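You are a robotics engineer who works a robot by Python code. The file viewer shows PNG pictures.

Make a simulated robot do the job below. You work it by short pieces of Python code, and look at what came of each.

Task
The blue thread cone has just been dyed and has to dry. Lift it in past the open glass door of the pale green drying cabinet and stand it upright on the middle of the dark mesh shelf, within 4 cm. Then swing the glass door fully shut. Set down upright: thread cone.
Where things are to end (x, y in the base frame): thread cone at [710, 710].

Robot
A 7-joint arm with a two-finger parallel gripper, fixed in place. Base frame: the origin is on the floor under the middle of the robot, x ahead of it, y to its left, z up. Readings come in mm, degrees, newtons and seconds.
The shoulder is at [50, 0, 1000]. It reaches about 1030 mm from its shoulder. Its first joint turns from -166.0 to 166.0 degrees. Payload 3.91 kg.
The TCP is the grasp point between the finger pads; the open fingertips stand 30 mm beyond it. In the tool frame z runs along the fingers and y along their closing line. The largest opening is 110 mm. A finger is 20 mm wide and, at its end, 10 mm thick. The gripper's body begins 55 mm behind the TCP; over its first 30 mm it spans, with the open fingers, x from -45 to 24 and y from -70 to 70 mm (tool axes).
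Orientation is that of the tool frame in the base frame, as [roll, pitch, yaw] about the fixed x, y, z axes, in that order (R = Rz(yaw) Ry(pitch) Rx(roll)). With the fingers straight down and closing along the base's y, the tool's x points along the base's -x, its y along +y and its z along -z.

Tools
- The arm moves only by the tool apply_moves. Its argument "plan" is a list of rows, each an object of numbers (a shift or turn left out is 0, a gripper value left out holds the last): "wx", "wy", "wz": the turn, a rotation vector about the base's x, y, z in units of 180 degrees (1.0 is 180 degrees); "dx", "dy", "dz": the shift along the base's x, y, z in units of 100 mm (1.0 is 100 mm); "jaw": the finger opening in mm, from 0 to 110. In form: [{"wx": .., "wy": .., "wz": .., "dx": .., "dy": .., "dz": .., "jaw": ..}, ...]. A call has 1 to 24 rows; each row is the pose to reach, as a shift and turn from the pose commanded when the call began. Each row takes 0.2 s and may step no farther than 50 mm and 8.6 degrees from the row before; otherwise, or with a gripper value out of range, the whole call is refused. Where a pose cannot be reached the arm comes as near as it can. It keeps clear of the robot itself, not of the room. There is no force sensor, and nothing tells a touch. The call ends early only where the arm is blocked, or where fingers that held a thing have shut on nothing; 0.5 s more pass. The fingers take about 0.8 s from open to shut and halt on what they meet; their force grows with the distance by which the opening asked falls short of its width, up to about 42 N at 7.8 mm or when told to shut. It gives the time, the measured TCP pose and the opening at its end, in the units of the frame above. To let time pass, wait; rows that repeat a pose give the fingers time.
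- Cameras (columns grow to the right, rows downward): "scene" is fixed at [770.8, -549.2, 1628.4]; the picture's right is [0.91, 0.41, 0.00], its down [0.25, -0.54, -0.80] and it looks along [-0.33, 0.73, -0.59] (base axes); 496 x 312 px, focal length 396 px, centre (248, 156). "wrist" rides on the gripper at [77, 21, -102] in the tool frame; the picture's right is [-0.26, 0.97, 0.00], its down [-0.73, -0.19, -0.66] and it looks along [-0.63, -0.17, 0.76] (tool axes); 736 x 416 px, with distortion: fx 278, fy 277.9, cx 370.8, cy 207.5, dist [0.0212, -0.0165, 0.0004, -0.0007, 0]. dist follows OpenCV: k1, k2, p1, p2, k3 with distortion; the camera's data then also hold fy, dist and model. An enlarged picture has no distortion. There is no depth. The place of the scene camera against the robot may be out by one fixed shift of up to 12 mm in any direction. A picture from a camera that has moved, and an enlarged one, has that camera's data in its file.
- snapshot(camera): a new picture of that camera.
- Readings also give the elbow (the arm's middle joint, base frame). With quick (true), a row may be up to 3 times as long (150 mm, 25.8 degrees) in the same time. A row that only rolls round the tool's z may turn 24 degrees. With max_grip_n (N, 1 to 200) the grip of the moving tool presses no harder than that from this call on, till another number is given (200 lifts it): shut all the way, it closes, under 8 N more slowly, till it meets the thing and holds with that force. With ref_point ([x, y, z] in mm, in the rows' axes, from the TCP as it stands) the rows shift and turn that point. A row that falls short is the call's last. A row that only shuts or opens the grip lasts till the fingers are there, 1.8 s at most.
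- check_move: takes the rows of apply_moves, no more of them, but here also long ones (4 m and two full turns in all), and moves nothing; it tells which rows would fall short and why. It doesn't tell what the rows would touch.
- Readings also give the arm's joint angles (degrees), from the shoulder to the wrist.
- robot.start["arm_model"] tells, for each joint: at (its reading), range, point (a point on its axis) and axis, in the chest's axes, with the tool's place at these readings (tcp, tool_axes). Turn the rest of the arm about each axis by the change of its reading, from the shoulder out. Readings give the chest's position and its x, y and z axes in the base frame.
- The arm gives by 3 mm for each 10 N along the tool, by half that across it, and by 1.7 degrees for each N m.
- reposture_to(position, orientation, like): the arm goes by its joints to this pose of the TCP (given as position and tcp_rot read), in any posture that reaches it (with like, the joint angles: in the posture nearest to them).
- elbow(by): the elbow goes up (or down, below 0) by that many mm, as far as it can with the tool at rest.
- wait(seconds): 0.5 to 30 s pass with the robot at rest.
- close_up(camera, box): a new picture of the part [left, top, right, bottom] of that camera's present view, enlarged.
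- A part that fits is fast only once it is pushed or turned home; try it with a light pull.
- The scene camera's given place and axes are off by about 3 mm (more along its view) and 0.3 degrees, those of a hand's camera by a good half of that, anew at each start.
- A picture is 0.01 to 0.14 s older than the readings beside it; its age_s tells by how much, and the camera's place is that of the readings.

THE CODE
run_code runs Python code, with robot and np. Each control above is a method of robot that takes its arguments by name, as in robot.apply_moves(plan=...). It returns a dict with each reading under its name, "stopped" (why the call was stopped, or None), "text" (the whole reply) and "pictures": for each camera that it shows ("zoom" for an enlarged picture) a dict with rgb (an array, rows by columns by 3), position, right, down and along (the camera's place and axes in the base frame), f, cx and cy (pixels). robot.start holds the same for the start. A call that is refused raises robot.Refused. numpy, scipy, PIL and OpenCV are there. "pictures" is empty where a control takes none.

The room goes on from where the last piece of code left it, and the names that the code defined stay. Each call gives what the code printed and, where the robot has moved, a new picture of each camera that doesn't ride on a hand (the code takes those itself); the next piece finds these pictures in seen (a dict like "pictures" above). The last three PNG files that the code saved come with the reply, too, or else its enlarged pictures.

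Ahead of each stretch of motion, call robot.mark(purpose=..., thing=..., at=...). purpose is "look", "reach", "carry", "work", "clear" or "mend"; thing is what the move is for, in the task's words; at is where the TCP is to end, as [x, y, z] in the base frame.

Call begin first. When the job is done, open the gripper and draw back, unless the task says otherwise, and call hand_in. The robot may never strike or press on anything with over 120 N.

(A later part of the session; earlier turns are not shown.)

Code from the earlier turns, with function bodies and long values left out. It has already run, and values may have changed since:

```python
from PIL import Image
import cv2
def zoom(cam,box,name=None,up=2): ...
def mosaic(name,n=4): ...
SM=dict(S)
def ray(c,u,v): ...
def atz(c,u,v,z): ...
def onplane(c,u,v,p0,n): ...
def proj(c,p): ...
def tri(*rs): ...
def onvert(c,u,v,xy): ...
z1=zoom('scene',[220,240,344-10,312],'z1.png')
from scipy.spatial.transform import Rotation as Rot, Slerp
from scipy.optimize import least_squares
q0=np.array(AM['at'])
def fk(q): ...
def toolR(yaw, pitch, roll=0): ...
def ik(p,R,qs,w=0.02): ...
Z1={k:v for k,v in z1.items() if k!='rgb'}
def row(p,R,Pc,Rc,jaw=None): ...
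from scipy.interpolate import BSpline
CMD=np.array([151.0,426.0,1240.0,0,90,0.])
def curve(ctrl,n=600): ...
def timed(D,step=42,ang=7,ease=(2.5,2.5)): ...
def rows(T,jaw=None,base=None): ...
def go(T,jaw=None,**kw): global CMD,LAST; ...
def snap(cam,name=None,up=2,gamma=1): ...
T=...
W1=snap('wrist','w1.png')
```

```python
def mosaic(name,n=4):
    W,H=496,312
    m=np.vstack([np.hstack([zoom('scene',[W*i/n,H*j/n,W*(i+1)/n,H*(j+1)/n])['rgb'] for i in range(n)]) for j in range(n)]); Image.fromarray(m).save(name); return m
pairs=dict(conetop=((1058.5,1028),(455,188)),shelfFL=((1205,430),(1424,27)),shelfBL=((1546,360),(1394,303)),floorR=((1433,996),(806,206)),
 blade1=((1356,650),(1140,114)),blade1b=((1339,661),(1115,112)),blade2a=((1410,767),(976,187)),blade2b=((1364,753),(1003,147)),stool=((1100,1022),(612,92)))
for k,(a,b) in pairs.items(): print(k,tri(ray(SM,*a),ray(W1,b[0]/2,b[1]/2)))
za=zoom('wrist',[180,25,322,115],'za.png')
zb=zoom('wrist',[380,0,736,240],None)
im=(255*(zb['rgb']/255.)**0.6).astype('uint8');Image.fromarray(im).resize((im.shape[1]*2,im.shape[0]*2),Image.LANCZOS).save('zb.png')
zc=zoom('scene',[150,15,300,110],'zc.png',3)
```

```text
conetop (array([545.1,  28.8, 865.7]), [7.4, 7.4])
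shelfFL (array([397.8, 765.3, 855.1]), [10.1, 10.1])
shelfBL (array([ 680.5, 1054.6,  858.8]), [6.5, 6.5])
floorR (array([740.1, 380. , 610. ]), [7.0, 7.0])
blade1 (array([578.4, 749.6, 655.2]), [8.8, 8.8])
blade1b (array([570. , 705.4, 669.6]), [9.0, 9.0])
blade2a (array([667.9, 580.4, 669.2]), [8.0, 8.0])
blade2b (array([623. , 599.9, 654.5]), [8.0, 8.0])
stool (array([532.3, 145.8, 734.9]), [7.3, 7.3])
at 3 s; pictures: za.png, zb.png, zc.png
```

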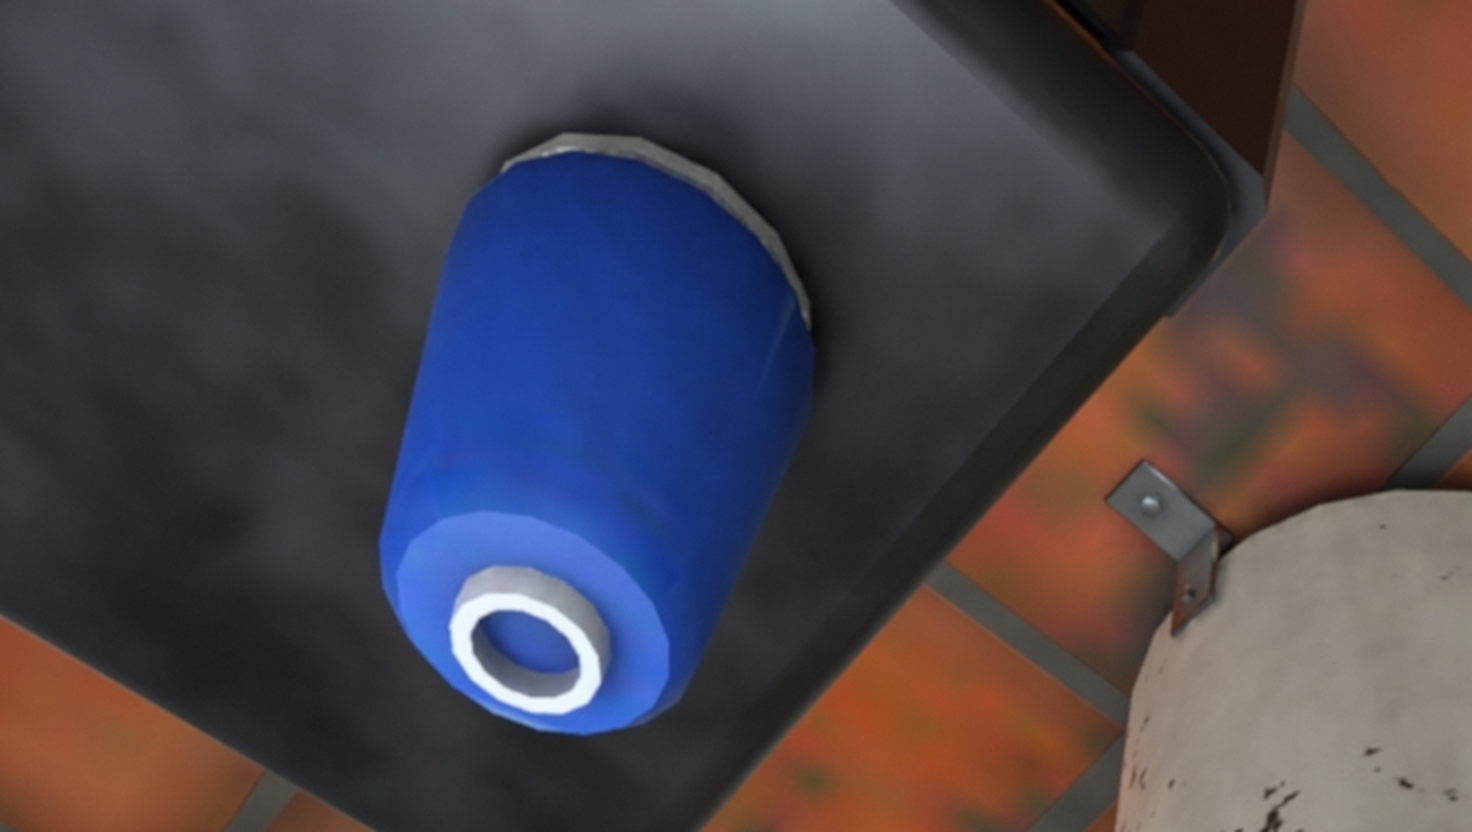

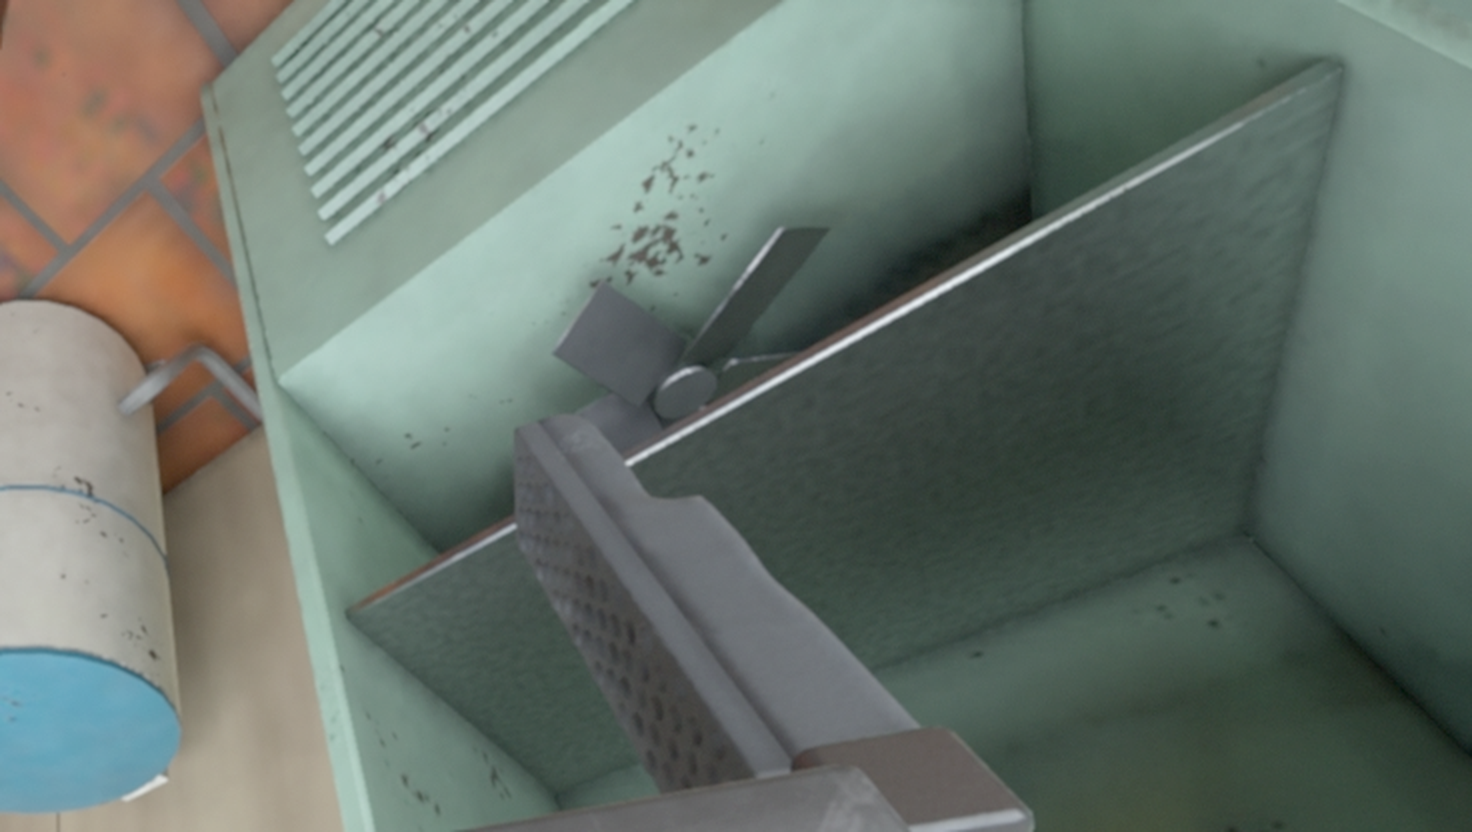

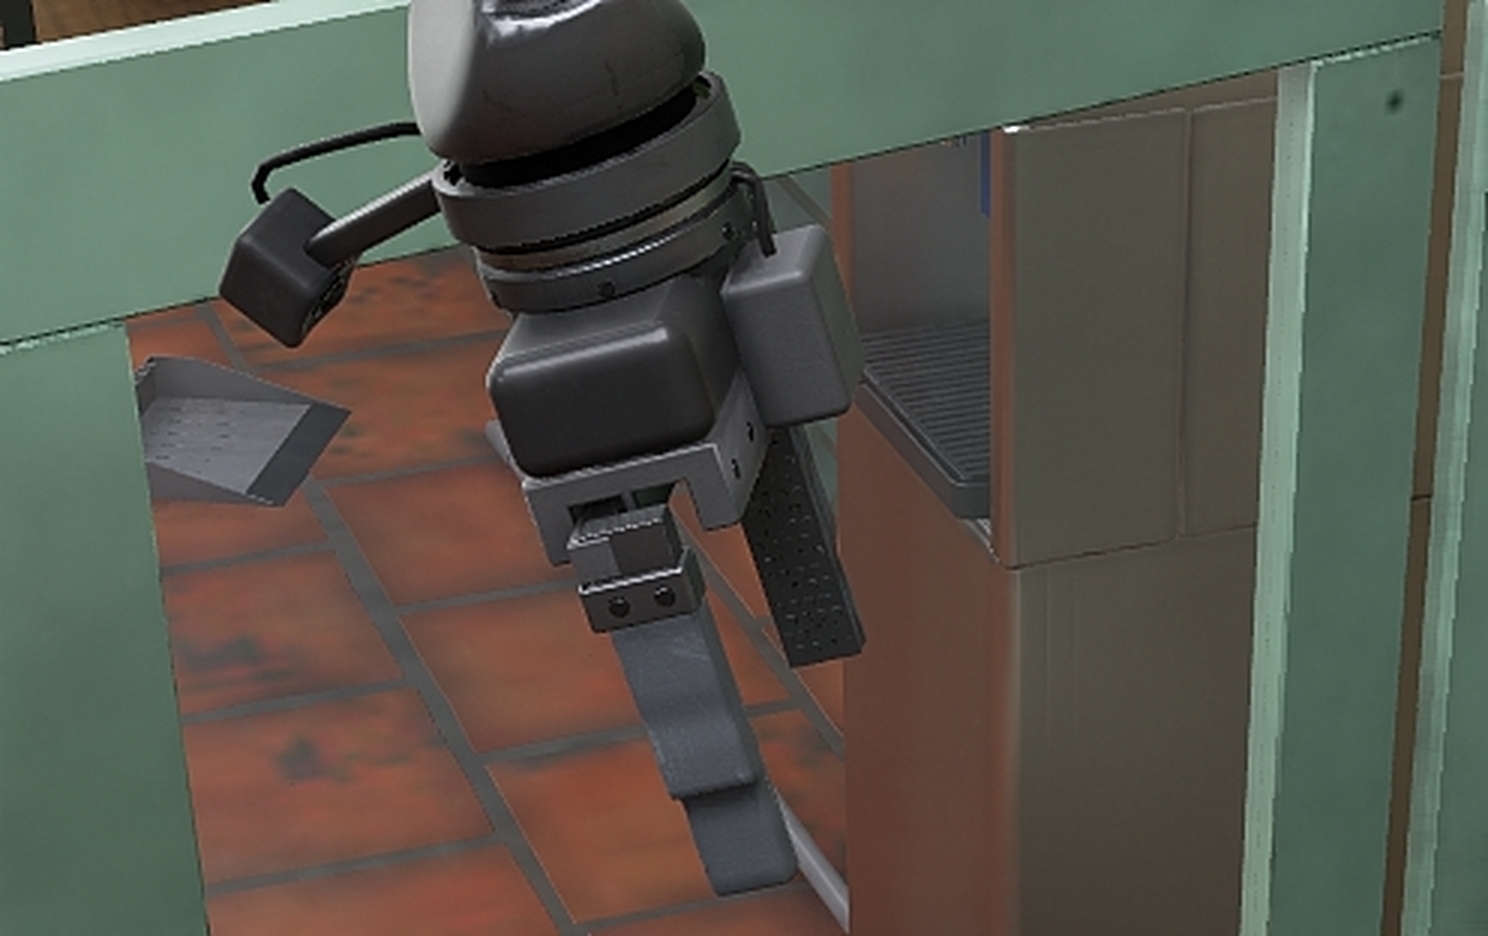

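```python
def pose(r): return np.array(r['position']),Rot.from_euler('xyz',r['tcp_rot'],degrees=True).as_matrix()
PO0=pose(robot.start);PO1=pose(LAST)
def tp(po,v): return po[0]+po[1]@np.array(v,float)
def cam(c): return {k:v for k,v in c.items() if k!='rgb'}
def adj(c,x,kind):
    c=dict(c);B=np.c_[c['right'],c['down'],c['along']]
    x=x[:6] if kind=='s' else x[6:12]
    c['position']=c['position']+B@x[:3];B=B@Rot.from_rotvec(np.radians(x[3:6])).as_matrix()
    c['right'],c['down'],c['along']=B.T;return c
ZA,ZB,ZC,C1=cam(za),cam(zb),cam(zc),cam(W1)
known=[(tp(PO0,[0,-65,30]),SM,734.5,171.5),(tp(PO1,[0,-65,30]),ZC,756/3,890/3),(tp(PO1,[0,55,30]),ZC,827/3,659/3)]
for p,c,u,v in known: print(proj(c,p),u,v)
OBS=dict(conetop=[('s',Z1,388.5/2,149/2),('w',ZA,526/2,653/2)],
 shelfFL=[('s',SM,1205,429),('w',ZB,1343/2,66/2)],shelfBL=[('s',SM,1546,360),('w',ZB,1249/2,535/2)],
 floorR=[('s',SM,1434,999),('w',ZB,279/2,380/2)],
 b1=[('s',SM,1356,649),('w',ZB,830/2,228/2)],b1b=[('s',SM,1338,661),('w',ZB,780/2,229/2)],
 b2a=[('s',SM,1410,767),('w',ZB,555/2,351/2)],b2b=[('s',SM,1364,753),('w',ZB,604/2,283/2)],
 louv=[('s',SM,1357,1019),('w',ZB,330/2,241/2)])
def bundle():
    global XC,PTS
    ks=list(OBS);p0=[tri(*[ray(c,u,v) for _,c,u,v in OBS[k]])[0] for k in ks]
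    def f(x):
        r=[x[:3]/8,x[3:6]/.3,x[6:9]/1.7,x[9:12]/.2]
        for p,c,u,v in known: r.append((proj(adj(c,x,'s'),p)-[u,v])/c['f']/0.0012)
        for i,k in enumerate(ks):
            for kind,c,u,v in OBS[k]: r.append((proj(adj(c,x,kind),x[12+3*i:15+3*i])-[u,v])/c['f']/(0.001 if kind=='s' else 0.002))
        return np.concatenate(r)
    r=least_squares(f,np.r_[np.zeros(12),np.ravel(p0)],loss='soft_l1');XC=r.x[:12]
    PTS={k:r.x[12+3*i:15+3*i] for i,k in enumerate(ks)}
    print(np.round(XC,2).tolist(),r.cost);print(r.fun)
    for k in ks:print(k,PTS[k])
bundle()
SMa=adj(SM,XC,'s');ZBa=adj(ZB,XC,'w');Z1a=adj(Z1,XC,'s')
zs=(PTS['shelfFL'][2]+PTS['shelfBL'][2])/2
cs=[atz(ZBa,u/2,v/2,zs) for u,v in ((1343,66),(1249,535),(556,795),(348,616))];print(cs,np.mean(cs,0))
print('cone base',onvert(Z1a,382/2,409/2,PTS['conetop'][:2]))
```

```text
[725.8 190. ] 734.5 171.5
[242.4 312.7] 252.0 296.6666666666667
[266.7 236. ] 275.6666666666667 219.66666666666666
[-5.45, 7.19, 1.92, -0.26, -0.09, -0.01, 0.67, 0.7, 0.66, -0.02, -0.01, 0.03] 2.5698832060566645
[-0.7  0.9  0.2 -0.9 -0.3 -0.   0.4  0.4  0.4 -0.1 -0.   0.1  0.4 -0.1
  0.  -0.3 -0.   0.4 -0.3  0.1  0.2  0.2 -0.1  0.2  0.1  0.1  0.1 -0.7
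 -0.2 -0.4  0.3 -0.2 -0.3 -0.3 -0.2  0.2  0.1  0.2 -0.4  0.5  0.3  0.4
 -0.1  0.1  0.1  0.2  0.1 -0.1 -0.1 -0.1  0.3 -0.2 -0.2 -0.3]
conetop [547.3  23.  859.1]
shelfFL [395.7 762.6 850.3]
shelfBL [ 676.1 1041.8  855.2]
floorR [741.6 376.8 598.2]
b1 [576.2 751.3 644.6]
b1b [568.5 698.5 663.8]
b2a [667.1 575.5 662.5]
b2b [622.  600.5 643.3]
louv [680.5 428.2 485. ]
[array([394.8, 759.2, 852.8]), array([ 679.1, 1047.7,  852.8]), array([1041.4,  677.6,  852.8]), array([757.1, 396.2, 852.8])] [718.1 720.2 852.8]
cone base [548.4  23.5 740.2]
at 3 s; pictures: none, as the robot has not moved
```

```python
def ypr(R):
    z=R[:,2];yaw=np.degrees(np.arctan2(z[1],z[0]));pitch=np.degrees(np.arcsin(-z[2]))
    M=toolR(yaw,pitch).T@R;return [yaw,pitch,np.degrees(np.arctan2(M[1,0],M[0,0]))]
def track(T,q):
    out=[]
    prev=CMD
    for t in T:
        for a in (.25,.5,.75,1):
            tt=prev+(t[:6]-prev)*a
            q,e=ik(tt[:3],toolR(*tt[3:6]),q)
        prev=t[:6];out.append(np.r_[q,e,fk(q)[2][3]])
    return np.array(out)
np.set_printoptions(linewidth=200)
qa=np.array(LAST['joint angles'])
PRE=np.array([531,13,900,30,40,0.])
qb,e=ik(PRE[:3],toolR(*PRE[3:]),np.array([-10,25,-20,140,-50,-35,20.]));print(qb,e)
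for a in np.linspace(0,1,9):
    p,R,pts=fk(qa+(qb-qa)*a);print(p,np.array(ypr(R)),pts[3])
T=timed(curve([CMD,[430,135,1130,18,60,0],[500,40,1010,20,46,0],PRE]))
print(np.c_[T,track(T,qa)])
pl=rows(T);print(robot.check_move(plan=pl)['text'])
for rr in (-170,-150,-120,-60,60,120,150,170):
    print(rr,robot.check_move(plan=pl+rows([np.r_[PRE[:5],rr/2],np.r_[PRE[:5],rr]]))['text'])
```

```text
[ -6.7  18.6 -18.9 140.4 -61.  -40.6  29.2] 0.0038806620553940435
[ 360.5  215.1 1198.5] [18.1 74.   0.1] [  16.4  -80.  1413.2]
[ 426.4  198.4 1161.3] [ 7.1 65.9 -8.4] [  27.   -50.  1418.5]
[ 482.6  172.3 1125. ] [  2.4  58.6 -12.8] [  43.9  -23.6 1421.4]
[ 526.4  141.4 1088.2] [  1.3  52.7 -15.5] [  66.4   -2.  1421.8]
[ 556.3  109.  1049.8] [  2.9  48.4 -16.7] [  93.5   13.8 1419.7]
[ 571.4   78.2 1009.7] [  6.8  45.7 -16.2] [ 123.7   22.9 1415. ]
[571.5  50.9 969.4] [ 13.   44.  -13.5] [ 155.9   25.  1407.9]
[557.3  28.8 931.6] [21.  42.5 -8. ] [ 188.4   19.7 1398.3]
[531.  13. 900.] [30. 40. -0.] [ 220.     7.  1386.3]
[[ 364.2  210.2 1195.8   18.    73.2    0.   -59.3  -17.3  -17.2  115.2  -13.    66.4   27.8    0.    14.6  -82.6 1412.5]
 [ 376.5  195.9 1182.6   18.    70.7    0.   -58.4  -18.3  -18.6  118.   -14.5   61.9   26.6    0.    10.4  -88.6 1410.9]
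 [ 396.1  172.6 1159.5   18.2   66.8    0.   -56.9  -19.4  -21.4  122.6  -16.9   54.2   24.4    0.     5.   -95.8 1408.7]
 [ 414.9  149.9 1135.    18.5   63.     0.   -55.6  -19.9  -24.7  126.9  -18.9   46.    21.9    0.     2.2  -99.4 1407.5]
 [ 432.8  127.9 1109.3   19.    59.5    0.   -54.7  -19.5  -28.8  130.8  -20.4   37.3   18.8    0.     3.3  -99.1 1407.7]
 [ 449.9  106.8 1082.4   19.7   56.     0.   -54.8  -18.3  -34.3  134.3  -20.9   28.1   14.6    0.    10.   -95.4 1409.3]
 [ 466.2   86.6 1054.2   20.6   52.8    0.   -57.8  -16.4  -42.8  137.3  -19.5   18.6    8.4    0.    24.5  -90.9 1411.5]
 [ 481.7   67.7 1024.8   21.8   49.7    0.   -68.4  -14.9  -58.3  139.6  -17.1    9.3    0.5    0.    49.   -93.9 1411.6]
 [ 496.4   50.2  994.1   23.3   46.8    0.   -86.3  -15.9  -80.4  141.1  -18.8    0.8   -4.2    0.    82.  -111.1 1406. ]
 [ 510.    34.5  961.9   25.2   44.1    0.  -102.2  -19.5 -100.2  141.7  -21.9   -6.9   -8.4    0.   119.  -135.3 1393.9]
 [ 522.3   21.3  928.2   27.6   41.7    0.  -111.9  -25.6 -113.4  141.4  -24.2  -13.1  -14.4    0.   156.7 -167.9 1372.3]
 [ 528.9   14.8  907.1   29.4   40.4    0.  -115.2  -30.  -118.6  140.7  -26.1  -15.9  -18.     0.   177.9 -190.3 1354.4]
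 [ 531.    13.   900.    30.    40.     0.  -116.   -31.6 -120.   140.4  -26.9  -16.7  -19.1    0.   184.6 -198.  1347.7]]
every row is in reach
-170 every row is in reach
-150 every row is in reach
-120 every row is in reach
-60 every row is in reach
60 every row is in reach
120 every row is in reach
150 every row is in reach
170 every row is in reach
at 3 s; pictures: scene
```

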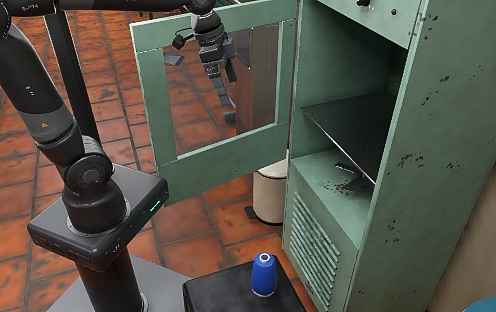

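```python
def track(T,q,start=None):
    out=[]
    prev=CMD if start is None else np.array(start,float)
    for t in T:
        for a in (.25,.5,.75,1):
            tt=prev+(t[:6]-prev)*a
            q,e=ik(tt[:3],toolR(*tt[3:6]),q)
        prev=t[:6];out.append(np.r_[q,e,fk(q)[2][3]])
    return np.array(out)
st=[151.0,426.0,1240.0,0,90,0.]
T0=timed(curve([st,[150,427,1290,0,90,0],[149,428,1335,0,90,0],[151,426,1365,0,90,0],[205,388,1372,2,89,0],[300,310,1335,10,84,0],[360,215,1200,18,74,0]]))
print(track(T0,q0,st)[-1],qa)
D=np.array([np.r_[fk(qa+(qb-qa)*a)[0],ypr(fk(qa+(qb-qa)*a)[1])] for a in np.linspace(0,1,200)])
T=timed(D);print(np.c_[T,track(T,qa)])
```

```text
[ -61.1  -17.1  -17.8  114.2  -12.9   67.9   28.7    0.    18.3  -82.5 1412.8] [-59.6 -16.9 -16.8 114.4 -12.4  67.6  28.2]
[[ 367.5  213.9 1194.6   16.5   73.2   -1.1  -59.3  -16.5  -17.1  114.7  -13.1   66.3   28.3    0.    17.6  -77.3 1413.8]
 [ 388.3  209.7 1183.1   12.5   70.6   -4.2  -58.2  -15.2  -17.9  115.7  -15.3   62.2   28.7    0.    21.5  -69.3 1415.5]
 [ 422.2  199.9 1163.8    7.6   66.4   -8.   -56.4  -13.   -19.5  117.4  -19.    55.2   29.2    0.    28.9  -55.7 1417.9]
 [ 454.7  186.8 1143.9    4.3   62.3  -10.8  -54.5  -10.6  -21.2  119.2  -22.7   48.    29.6    0.    37.7  -42.  1419.9]
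 [ 485.3  170.8 1123.1    2.3   58.3  -13.   -52.5   -8.1  -23.2  121.1  -26.5   40.3   29.9    0.    48.2  -28.1 1421.2]
 [ 513.1  152.1 1100.8    1.3   54.5  -14.7  -50.3   -5.4  -25.3  123.1  -30.2   32.    29.9    0.    60.6  -13.8 1421.8]
 [ 537.3  131.2 1076.4    1.5   51.2  -16.   -48.    -2.4  -27.7  125.2  -33.7   23.    29.6    0.    75.5    0.7 1421.4]
 [ 556.6  108.6 1049.3    2.9   48.4  -16.8  -45.4    1.   -30.3  127.5  -35.9   13.2   27.9    0.    93.4   15.5 1419.6]
 [ 569.2   85.1 1019.2    5.7   46.2  -16.5  -35.9    4.5  -26.2  129.9  -30.4    2.7   18.1    0.   115.7   25.9 1416.2]
 [ 573.2   62.   986.5   10.1   44.6  -15.   -13.7    7.6   -8.7  132.5  -39.3   -6.9   21.4    0.   142.8   16.3 1411.5]
 [ 567.1   40.8  952.9   16.2   43.4  -11.5   -7.1   11.2   -7.7  135.3  -48.1  -17.7   24.7    0.   169.5    9.4 1404.8]
 [ 550.3   23.2  921.    23.7   41.9   -5.7   -1.7   14.9   -8.4  138.2  -55.1  -29.    26.2    0.   196.3   -1.5 1396. ]
 [ 536.    15.2  904.6   28.5   40.5   -1.4    1.4   17.2   -8.9  139.9  -58.9  -35.8   26.7    0.   211.4  -10.1 1389.9]
 [ 531.    13.   900.    30.    40.    -0.     2.3   17.9   -9.1  140.4  -60.1  -37.9   26.9    0.   216.   -13.2 1387.9]]
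at 3 s; pictures: none, as the robot has not moved
```

```python
T[-1]=PRE
robot.mark(purpose='reach',thing='blue thread cone',at=[548,23,812])
go(T)
PO2=pose(LAST)
W2=snap('wrist','w2.png')
M2=mosaic('m2.png',3)
```

```text
time: 7.1
position: [530.3, 12.4, 900.8]
tcp_rot: [179.8, 50.2, -150.2]
width: 109.9
joint angles: [13.6, 17.9, 2.9, 140.4, -58.8, -35.2, 23.9]
elbow: [211.7, -36.0, 1386.9]
joints allow a turn about the tool's z of: [320.0, -200.0]
chest position: [-0.7, -0.8, 999.5]
chest axes: [[1.0, 0.0, -0.0001], [0.0, 1.0, 0.0], [0.0001, 0.0, 1.0]]
at 7 s; pictures: scene, w2.png, m2.png
```

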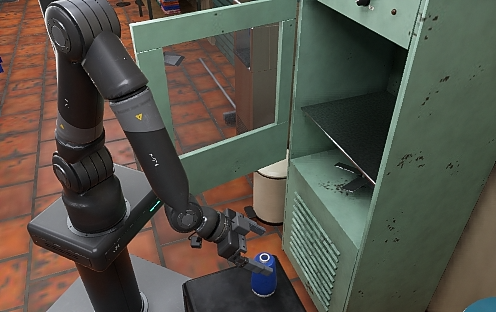

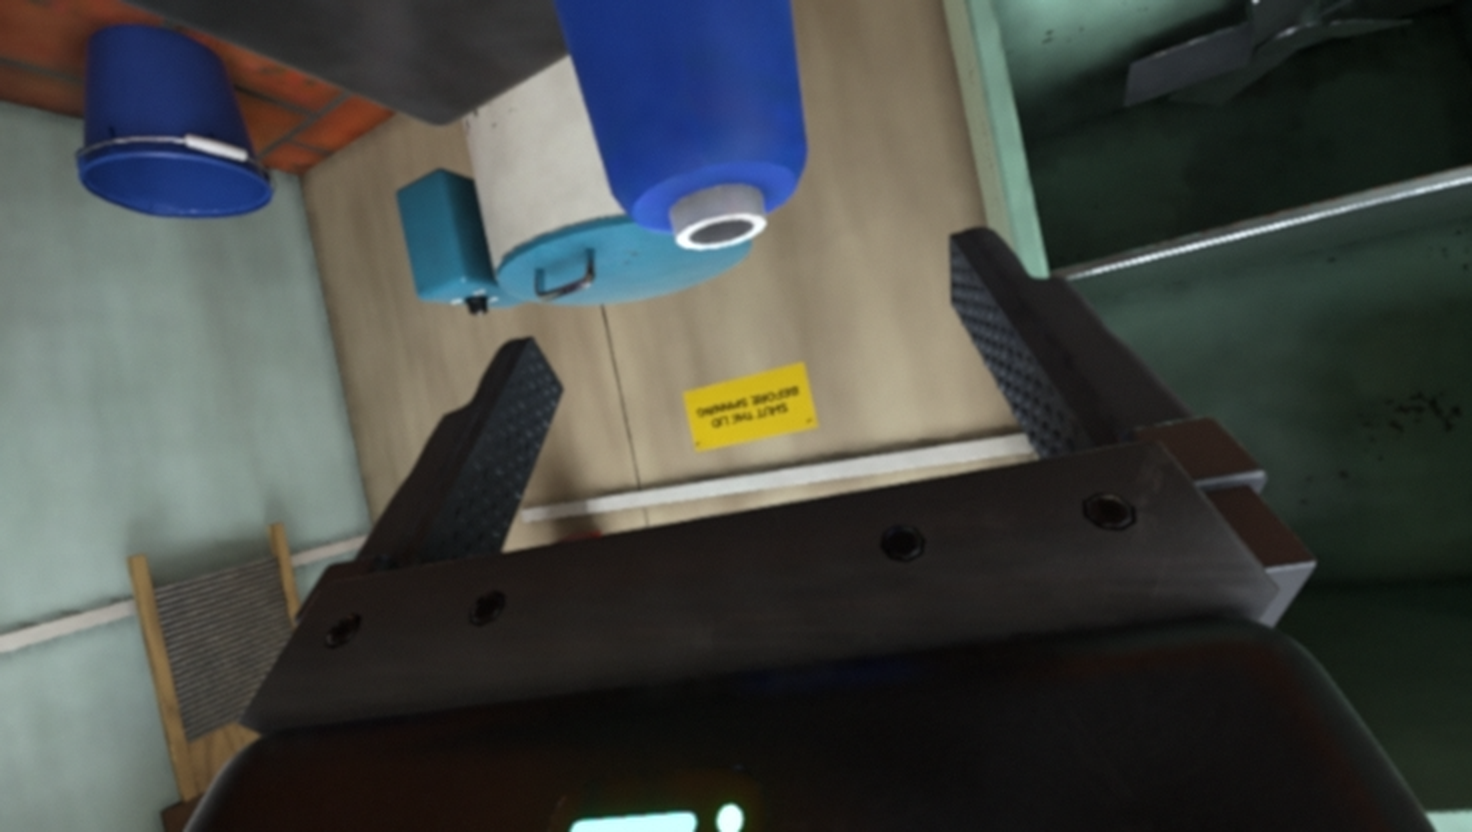

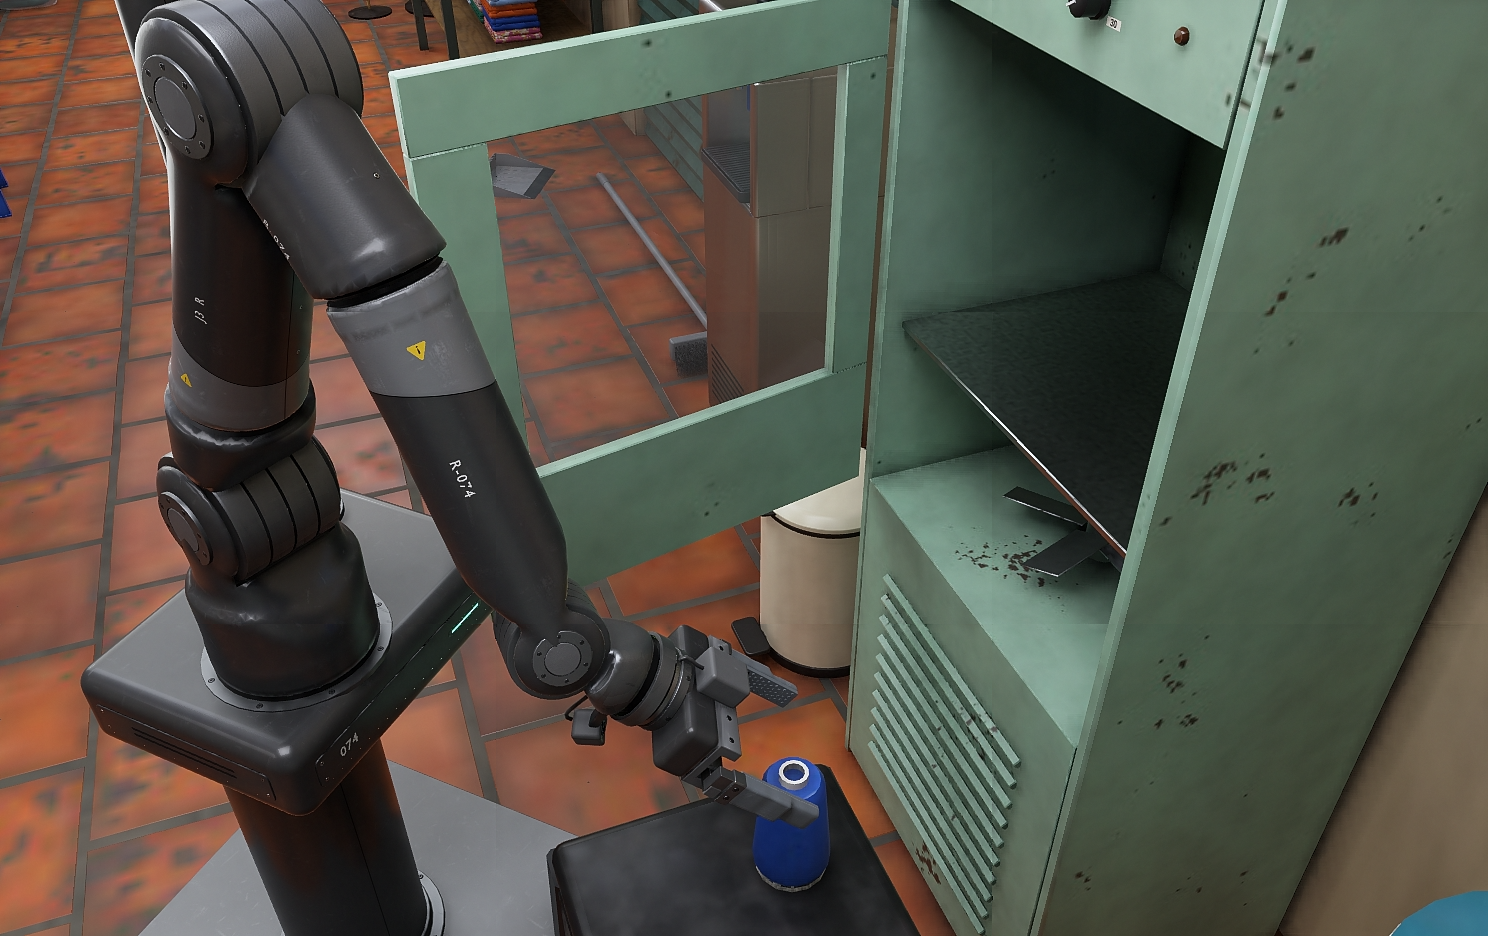

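```python
C2=cam(W2)
print(proj(adj(C2,XC,'w'),PTS['conetop'])*2)
OBS['conetop'].append(('w',C2,721/2,230/2))
OBS['b2a'].append(('w',C2,1124/2,106/2))
bundle()
SMa=adj(SM,XC,'s');ZBa=adj(ZB,XC,'w');Z1a=adj(Z1,XC,'s');C2a=adj(C2,XC,'w');ZAa=adj(ZA,XC,'w')
print('cone base',onvert(Z1a,382/2,409/2,PTS['conetop'][:2]))
# shelf front edge from two planes
def plane(c,a,b):
    o,d1=ray(c,*a);_,d2=ray(c,*b);n=np.cross(d1,d2);return o,n/np.linalg.norm(n)
o,n=plane(ZBa,(628/2,464/2),(1240/2,124/2))
for u,v in ((1080,274),(1465,178)): print('shelf edge highlight',onplane(C2a,u/2,v/2,o,n))
for u,v in ((1080,279),(1465,186)): print('shelf edge top',onplane(C2a,u/2,v/2,o,n))
zd=zoom('wrist',[500,50,736,183],None)
im=(255*(zd['rgb']/255.)**0.6).astype('uint8');Image.fromarray(im).resize((im.shape[1]*2,im.shape[0]*2),Image.LANCZOS).save('zd.png')
def overlay(pic,c,polys,name,up=2,gamma=1):
    im=cv2.resize((255*(pic/255.)**gamma).astype('uint8'),None,fx=up,fy=up,interpolation=cv2.INTER_CUBIC)
    for P in polys:
        pts=np.array([proj(c,p)*up for p in P]).round().astype(np.int32);cv2.polylines(im,[pts],False,(255,255,0),1,cv2.LINE_AA)
    Image.fromarray(im).save(name)
def circ(c,r): return [np.array(c)+[r*np.cos(a),r*np.sin(a),0] for a in np.linspace(0,2*np.pi,50)]
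ct=PTS['conetop']
def conemodel(ct): return [circ(ct,12.3),circ(ct-[0,0,8],22),circ(ct-[0,0,18],26),circ(ct-[0,0,104],33.5),circ(ct-[0,0,120],32)]
overlay(z1['rgb'],Z1a,conemodel(ct),'o1.png');overlay(za['rgb'],ZAa,conemodel(ct),'o2.png')
```

```text
[719.1 228.7]
[-9.46, 7.19, -0.28, -0.24, 0.21, -0.26, 0.34, 0.95, -1.48, -0.21, 0.31, 0.08] 158.65158063615357
[ -1.2   0.9  -0.   -0.8   0.7  -0.9   0.2   0.6  -0.9  -1.1   1.5   0.4   0.2  -0.1  -0.2  -0.   -0.4   0.8  -0.3  -0.5   0.3   0.2  -0.2  -0.1  -0.1   0.1   0.    0.1   0.2  -1.5  -0.4  -0.6   0.2
  -0.2  -0.2  -0.3  -0.3   0.3   0.2   0.3  -0.5   0.7   0.4   0.5   1.3   0.3 -54.8  44.3  55.7  -0.5  -0.    0.    0.    0.    0.1  -0.1  -0.1  -0.1]
conetop [549.   24.6 858.9]
shelfFL [396.  774.9 846.3]
shelfBL [ 679.1 1057.7  854.4]
floorR [746.1 382.5 595.8]
b1 [579.5 762.8 640. ]
b1b [571.6 708.7 659.6]
b2a [681.  483.1 744.9]
b2b [625.6 608.9 639.9]
louv [685.2 435.  481. ]
cone base [550.9  25.3 738.8]
shelf edge highlight [746.8 420.7 852.1]
shelf edge highlight [577.  589.8 850.8]
shelf edge top [744.  415.8 856.7]
shelf edge top [575.6 581.2 856.9]
at 7 s; pictures: zd.png, o1.png, o2.png
```

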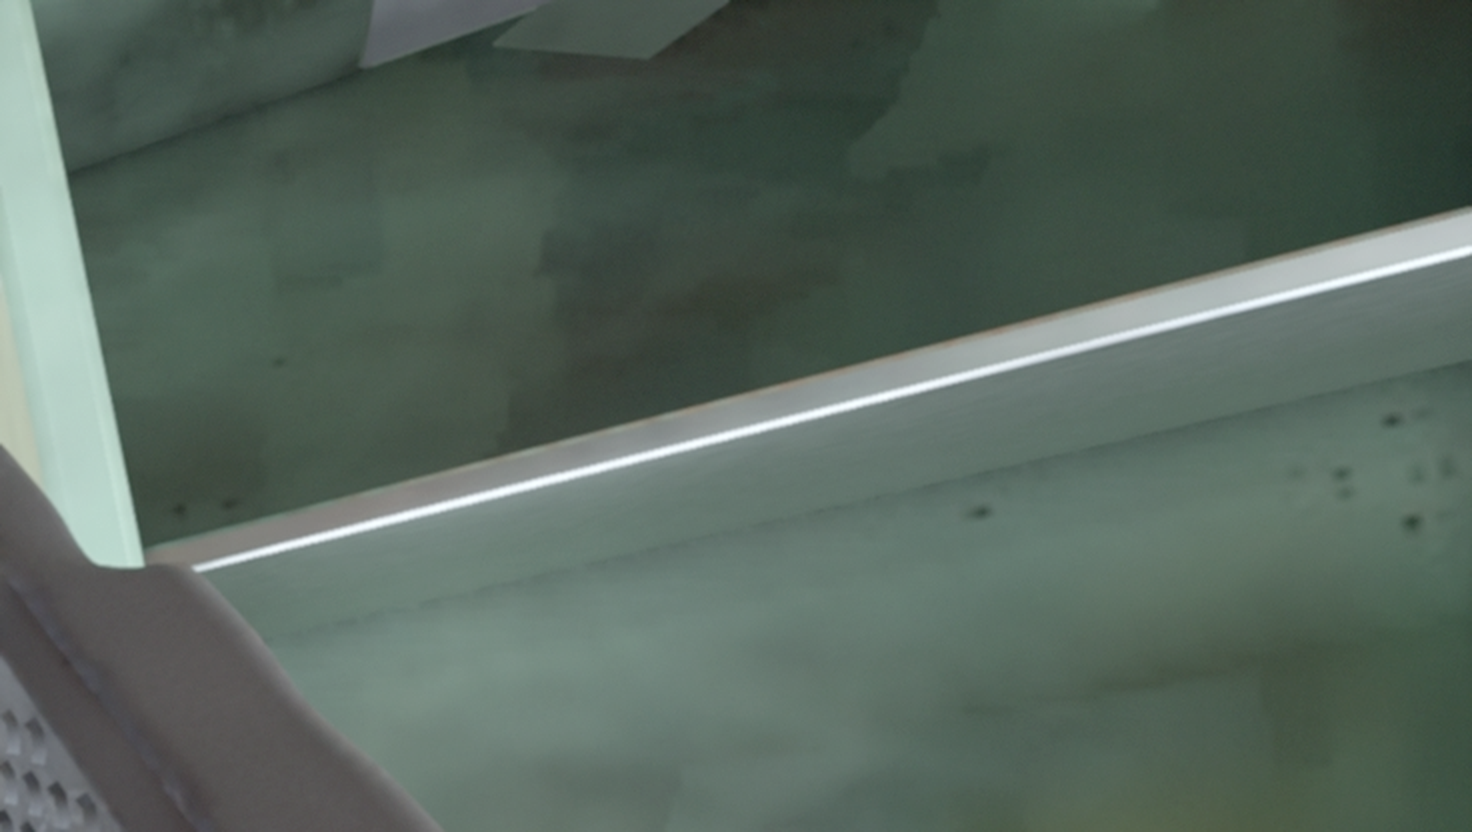

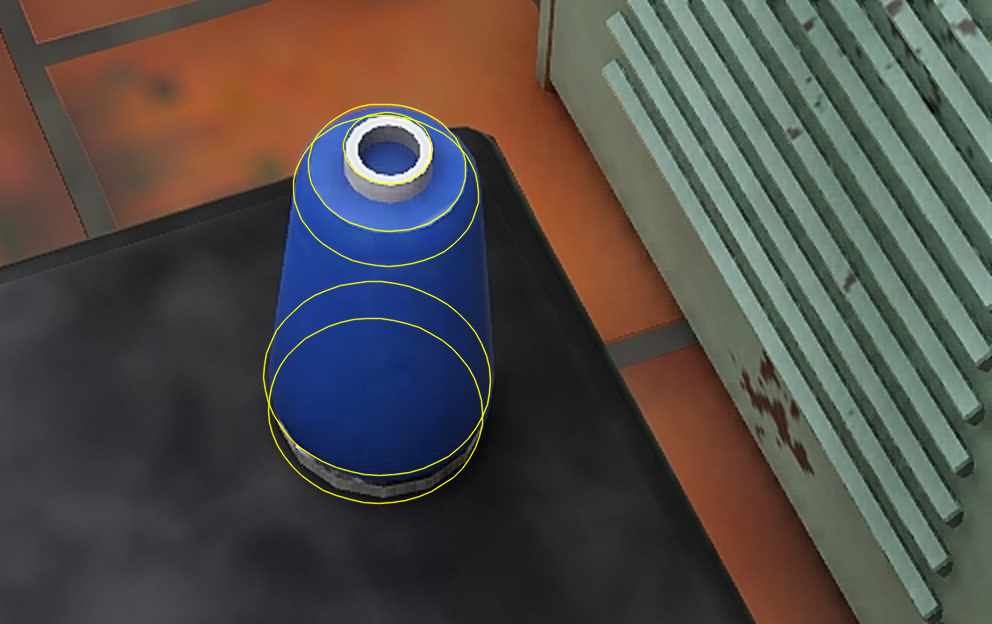

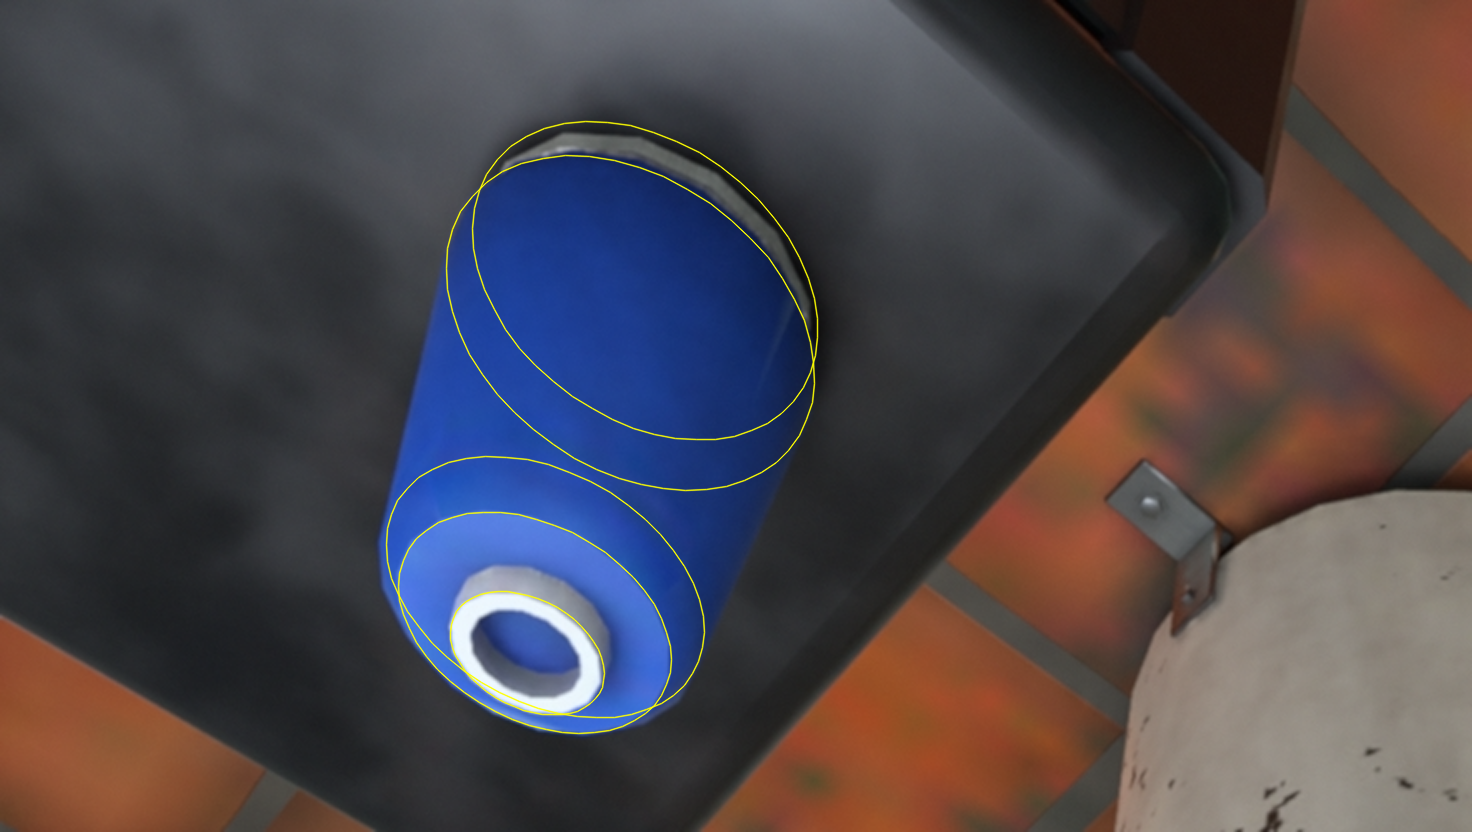

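```python
OBS['b2a'].pop();ZD=cam(zd)
OBS['sp1']=[('w',ZD,1412/2,523/2),('w',ZB,1213/2,623/2)]
OBS['sp2']=[('w',ZD,980/2,513/2),('w',ZB,976/2,655/2)]
OBS['sp3']=[('w',ZD,1391/2,420/2),('w',ZB,1176/2,580/2)]
bundle()
SMa=adj(SM,XC,'s');ZBa=adj(ZB,XC,'w');Z1a=adj(Z1,XC,'s');C2a=adj(C2,XC,'w');ZAa=adj(ZA,XC,'w');ZDa=adj(ZD,XC,'w')
print('cone base',onvert(Z1a,382/2,409/2,PTS['conetop'][:2]))
o,n=plane(ZBa,(628/2,464/2),(1240/2,124/2))
for u,v in ((200,569),(1465,251)): print('shelf edge highlight',onplane(ZDa,u/2,v/2,o,n))
U=np.array([np.cos(np.radians(45)),np.sin(np.radians(45)),0])
for u,v in ((430,605),(1465,362)): print('shelf back',onplane(ZDa,u/2,v/2,PTS['sp1'],U))
```

```text
[-5.83, 8.41, 3.19, -0.17, -0.05, -0.09, 0.64, 1.02, 0.0, -0.06, 0.11, 0.06] 3.2435892537542186
[-0.7  1.1  0.4 -0.6 -0.2 -0.3  0.4  0.6  0.  -0.3  0.5  0.3  0.4 -0.  -0.1 -0.3 -0.   0.5 -0.3  0.1  0.1  0.3  0.  -0.  -0.1  0.2  0.1  0.1  0.1 -0.8 -0.3 -0.4  0.3 -0.2 -0.3 -0.3 -0.2  0.2  0.2
  0.2 -0.4  0.5  0.3  0.4 -0.1  0.1  0.1  0.1  0.1 -0.1 -0.1 -0.1  0.2 -0.2 -0.2 -0.3  0.1 -0.2 -0.1  0.3 -0.   0.1  0.  -0.1  0.2 -0.3 -0.1  0.5]
conetop [547.5  23.8 859.6]
shelfFL [395.2 764.6 850.9]
shelfBL [ 675.5 1044.2  856.7]
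floorR [741.6 378.4 599.2]
b1 [576.  753.4 645.5]
b1b [568.3 700.4 664.7]
b2a [667.  577.2 663.5]
b2b [621.9 602.3 644.2]
louv [680.6 430.  486. ]
sp1 [ 710.4 1012.5  910.6]
sp2 [796.7 925.9 869.9]
sp3 [ 711.3 1015.1  868.9]
cone base [548.8  24.3 741.1]
shelf edge highlight [752.  409.6 852.4]
shelf edge highlight [573.6 586.8 852. ]
shelf back [933.9 789.  855.6]
shelf back [ 694.9 1028.   853.6]
at 7 s; pictures: none, as the robot has not moved
```

```python
G=np.array([548,24,812,31,35,0.])
T=timed(curve([CMD,[533,14.5,850,30.5,37,0],G]),step=35,ease=(1.5,2.5))
T=np.vstack([T,T[-1]]);jw=[110]*(len(T)-1)+[0]
print(T)
robot.mark(purpose='reach',thing='blue thread cone',at=[548,24,812])
go(T,jw,max_grip_n=30)
PO3=pose(LAST)
W3=snap('wrist','w3.png')
z3=zoom('scene',[180,205,350,312],'z3.png',2)
```

```text
[[531.5  13.4 890.4  30.1  39.4   0. ]
 [534.7  15.5 861.6  30.4  37.7   0. ]
 [540.8  19.4 833.6  30.7  36.2   0. ]
 [546.   22.7 817.3  30.9  35.3   0. ]
 [548.   24.  812.   31.   35.    0. ]
 [548.   24.  812.   31.   35.    0. ]]
time: 10.6
position: [546.9, 22.5, 812.2]
tcp_rot: [180.0, 55.0, -148.9]
width: 56.5
joint angles: [11.3, 34.8, 1.1, 138.5, -44.8, -49.6, 5.3]
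elbow: [315.6, -52.5, 1322.2]
joints allow a turn about the tool's z of: [320.0, -270.0]
chest position: [-0.7, -0.8, 999.5]
chest axes: [[1.0, 0.0, 0.0], [0.0, 1.0, 0.0], [0.0, 0.0, 1.0]]
at 11 s; pictures: scene, w3.png, z3.png
```

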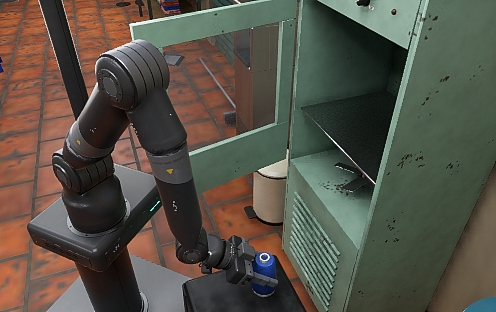

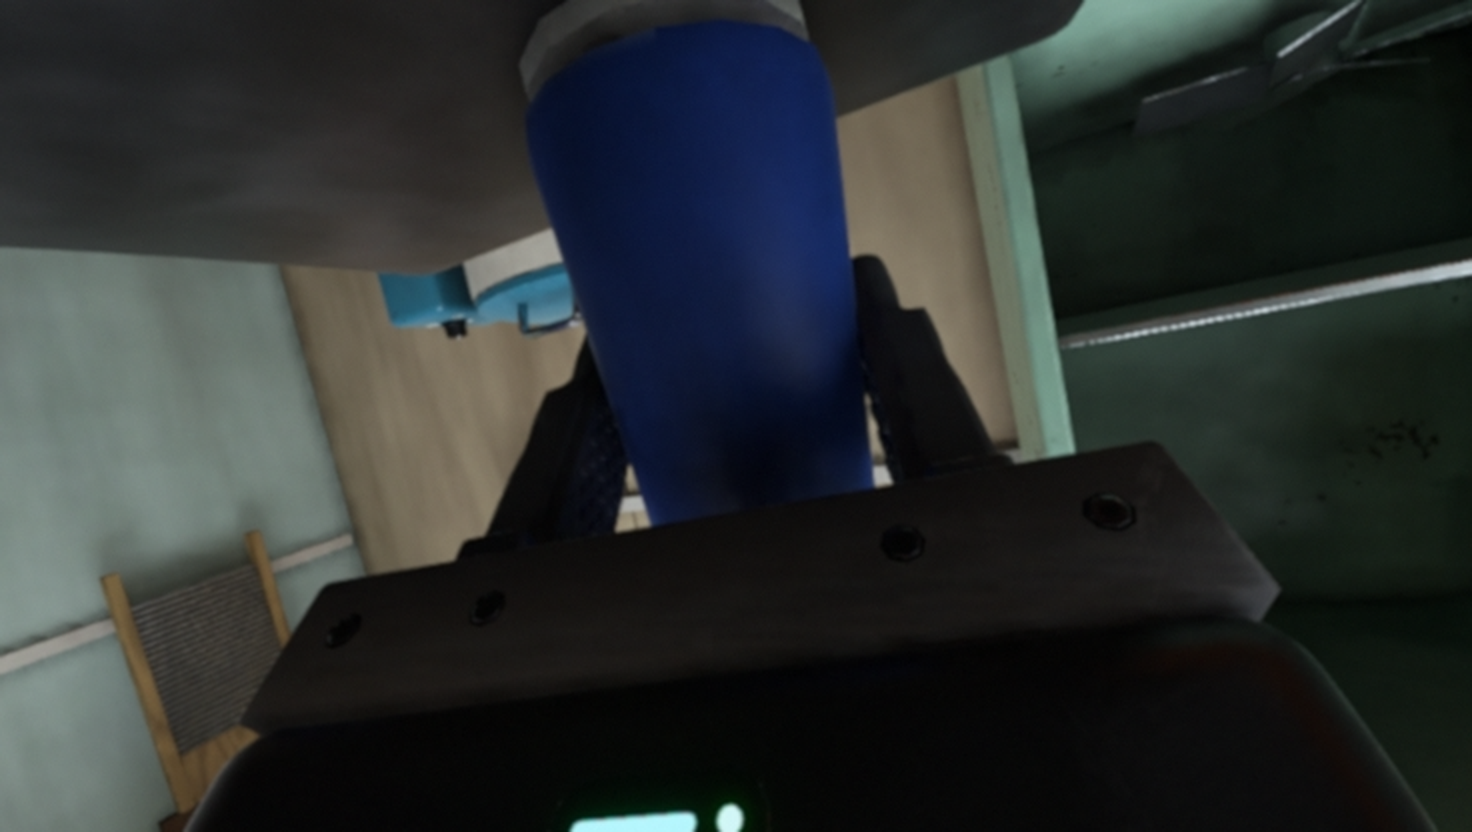

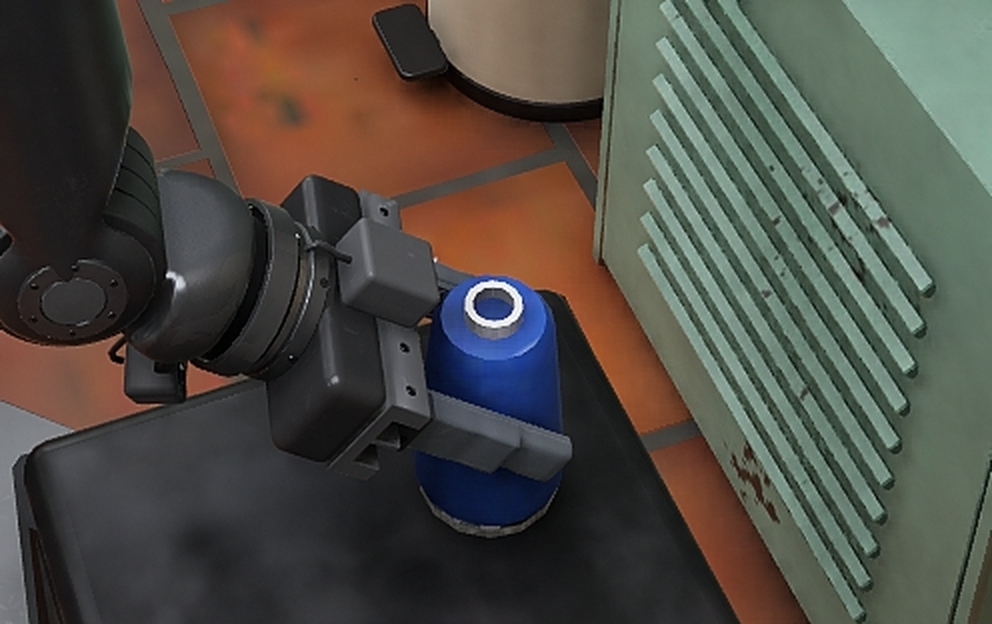

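```python
OV=np.array([712,712,948,47,35,0.])
T=timed(curve([CMD,[549,26,880,31,35,0],[556,90,965,32,35,0],[545,330,975,37,35,0],[550,530,972,46,35,0],[680,680,970,47,35,0],OV]),step=42)
tr=track(T,np.array(LAST['joint angles']));print(len(T));print(np.c_[T,tr]);print(robot.check_move(plan=rows(T))['text'])
```

```text
23
[[ 548.1   24.4  820.    31.    35.     0.    11.2   33.6    1.3  138.5  -44.9  -48.7    6.2    0.   310.4  -50.7 1328.3]
 [ 548.7   27.4  843.8   31.    35.     0.    11.3   29.6    2.   139.   -46.6  -46.1    9.2    0.   287.8  -46.3 1345.7]
 [ 550.    40.3  881.5   31.2   35.     0.    10.8   23.5    3.7  139.4  -48.6  -41.5   14.4    0.   250.8  -36.  1369.6]
 [ 551.4   63.9  913.5   31.6   35.     0.     9.2   18.6    5.8  139.2  -49.1  -37.    18.9    0.   219.5  -23.6 1385.9]
 [ 552.3   96.1  937.    32.2   35.     0.     6.5   15.2    8.1  138.6  -47.2  -32.9   21.5    0.   197.7  -11.3 1395.3]
 [ 552.3  133.   952.2   33.    35.     0.     2.8   13.4   10.1  137.7  -43.   -29.3   21.6    0.   185.6    0.1 1399.8]
 [ 551.5  171.8  961.6   33.8   35.     0.    -1.5   12.8   11.5  136.4  -37.1  -26.3   19.6    0.   180.8   11.3 1401.2]
 [ 550.4  211.4  967.2   34.6   35.     0.    -6.6   13.1   12.1  134.7  -30.   -23.8   16.1    0.   181.2   23.4 1400.5]
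 [ 549.3  251.2  970.4   35.6   35.     0.   -12.3   14.1   11.6  132.5  -22.6  -21.8   11.8    0.   184.9   37.5 1398.2]
 [ 548.2  291.1  972.1   36.7   35.     0.   -18.4   15.5   10.3  129.8  -15.5  -20.2    7.5    0.   190.1   53.9 1394.5]
 [ 547.6  331.1  972.9   37.9   35.     0.   -24.4   17.4    8.5  126.6   -9.3  -18.7    3.6    0.   195.8   72.5 1389.5]
 [ 547.7  371.1  973.3   39.3   35.     0.   -30.    19.6    6.5  122.9   -4.3  -17.2    0.6    0.   201.5   92.7 1382.9]
 [ 549.8  411.   973.3   40.7   35.     0.   -35.    22.1    4.6  118.5   -0.6  -15.5   -1.7    0.   207.7  114.3 1374.5]
 [ 555.   450.6  973.1   42.2   35.     0.   -39.1   25.1    3.   113.4    1.9  -13.5   -3.1    0.   214.8  136.7 1363.7]
 [ 564.4  489.5  972.6   43.5   35.     0.   -42.3   28.6    1.6  107.4    3.5  -11.    -3.9    0.   223.5  159.4 1350.2]
 [ 578.4  526.9  972.1   44.6   35.     0.   -44.6   32.4    0.6  100.6    4.3   -8.    -4.2    0.   234.   181.8 1333.5]
 [ 596.5  562.5  971.6   45.4   35.     0.   -46.1   36.7   -0.2   92.9    4.8   -4.6   -4.3    0.   246.1  203.6 1313.4]
 [ 617.6  596.5  970.6   46.    35.     0.   -47.1   41.4   -0.9   84.3    5.    -0.7   -4.2    0.   259.6  224.8 1289.2]
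 [ 640.8  629.   968.7   46.4   35.     0.   -47.8   46.6   -1.5   74.6    5.1    3.8   -4.     0.   274.3  245.4 1259.9]
 [ 665.4  660.3  965.    46.7   35.     0.   -48.1   52.7   -2.    63.4    5.2    8.9   -3.7    0.   290.1  265.7 1223.2]
 [ 691.2  690.   958.2   46.9   35.     0.   -48.2   60.3   -2.7   49.6    5.2   15.2   -3.1    0.   307.4  285.4 1174.2]
 [ 706.9  706.8  951.2   47.    35.     0.   -48.2   66.2   -3.2   38.8    5.1   20.1   -2.5    0.   318.7  296.6 1133.5]
 [ 712.   712.   948.    47.    35.     0.   -48.1   68.6   -3.4   34.3    5.1   22.1   -2.2    0.   322.7  300.2 1116.4]]
every row is in reach
at 11 s; pictures: scene
```

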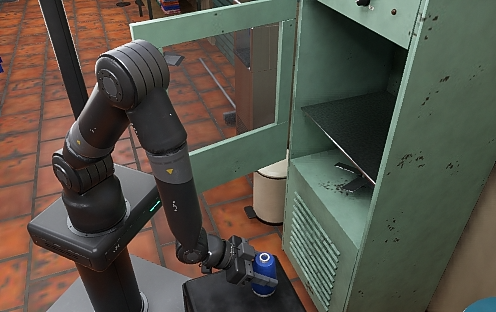

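```python
robot.mark(purpose='carry',thing='blue thread cone',at=[712,712,924])
go(T)
PO4=pose(LAST)
W4=snap('wrist','w4.png',gamma=.6)
z4=zoom('scene',[270,40,440,190],None)
im=(255*(z4['rgb']/255.)**0.6).astype('uint8');Image.fromarray(im).resize((im.shape[1]*3,im.shape[0]*3),Image.LANCZOS).save('z4.png')
```

```text
time: 15.7
position: [712.1, 713.4, 948.5]
tcp_rot: [-179.9, 54.9, -132.9]
width: 56.4
joint angles: [-48.4, 68.7, -4.6, 34.1, 7.1, 22.5, -3.2]
elbow: [321.5, 300.9, 1112.4]
joints allow a turn about the tool's z of: [190.0, -190.0]
chest position: [-0.6, -0.7, 999.5]
chest axes: [[1.0, 0.0, -0.0001], [0.0, 1.0, -0.0001], [0.0001, 0.0001, 1.0]]
at 16 s; pictures: scene, w4.png, z4.png
```

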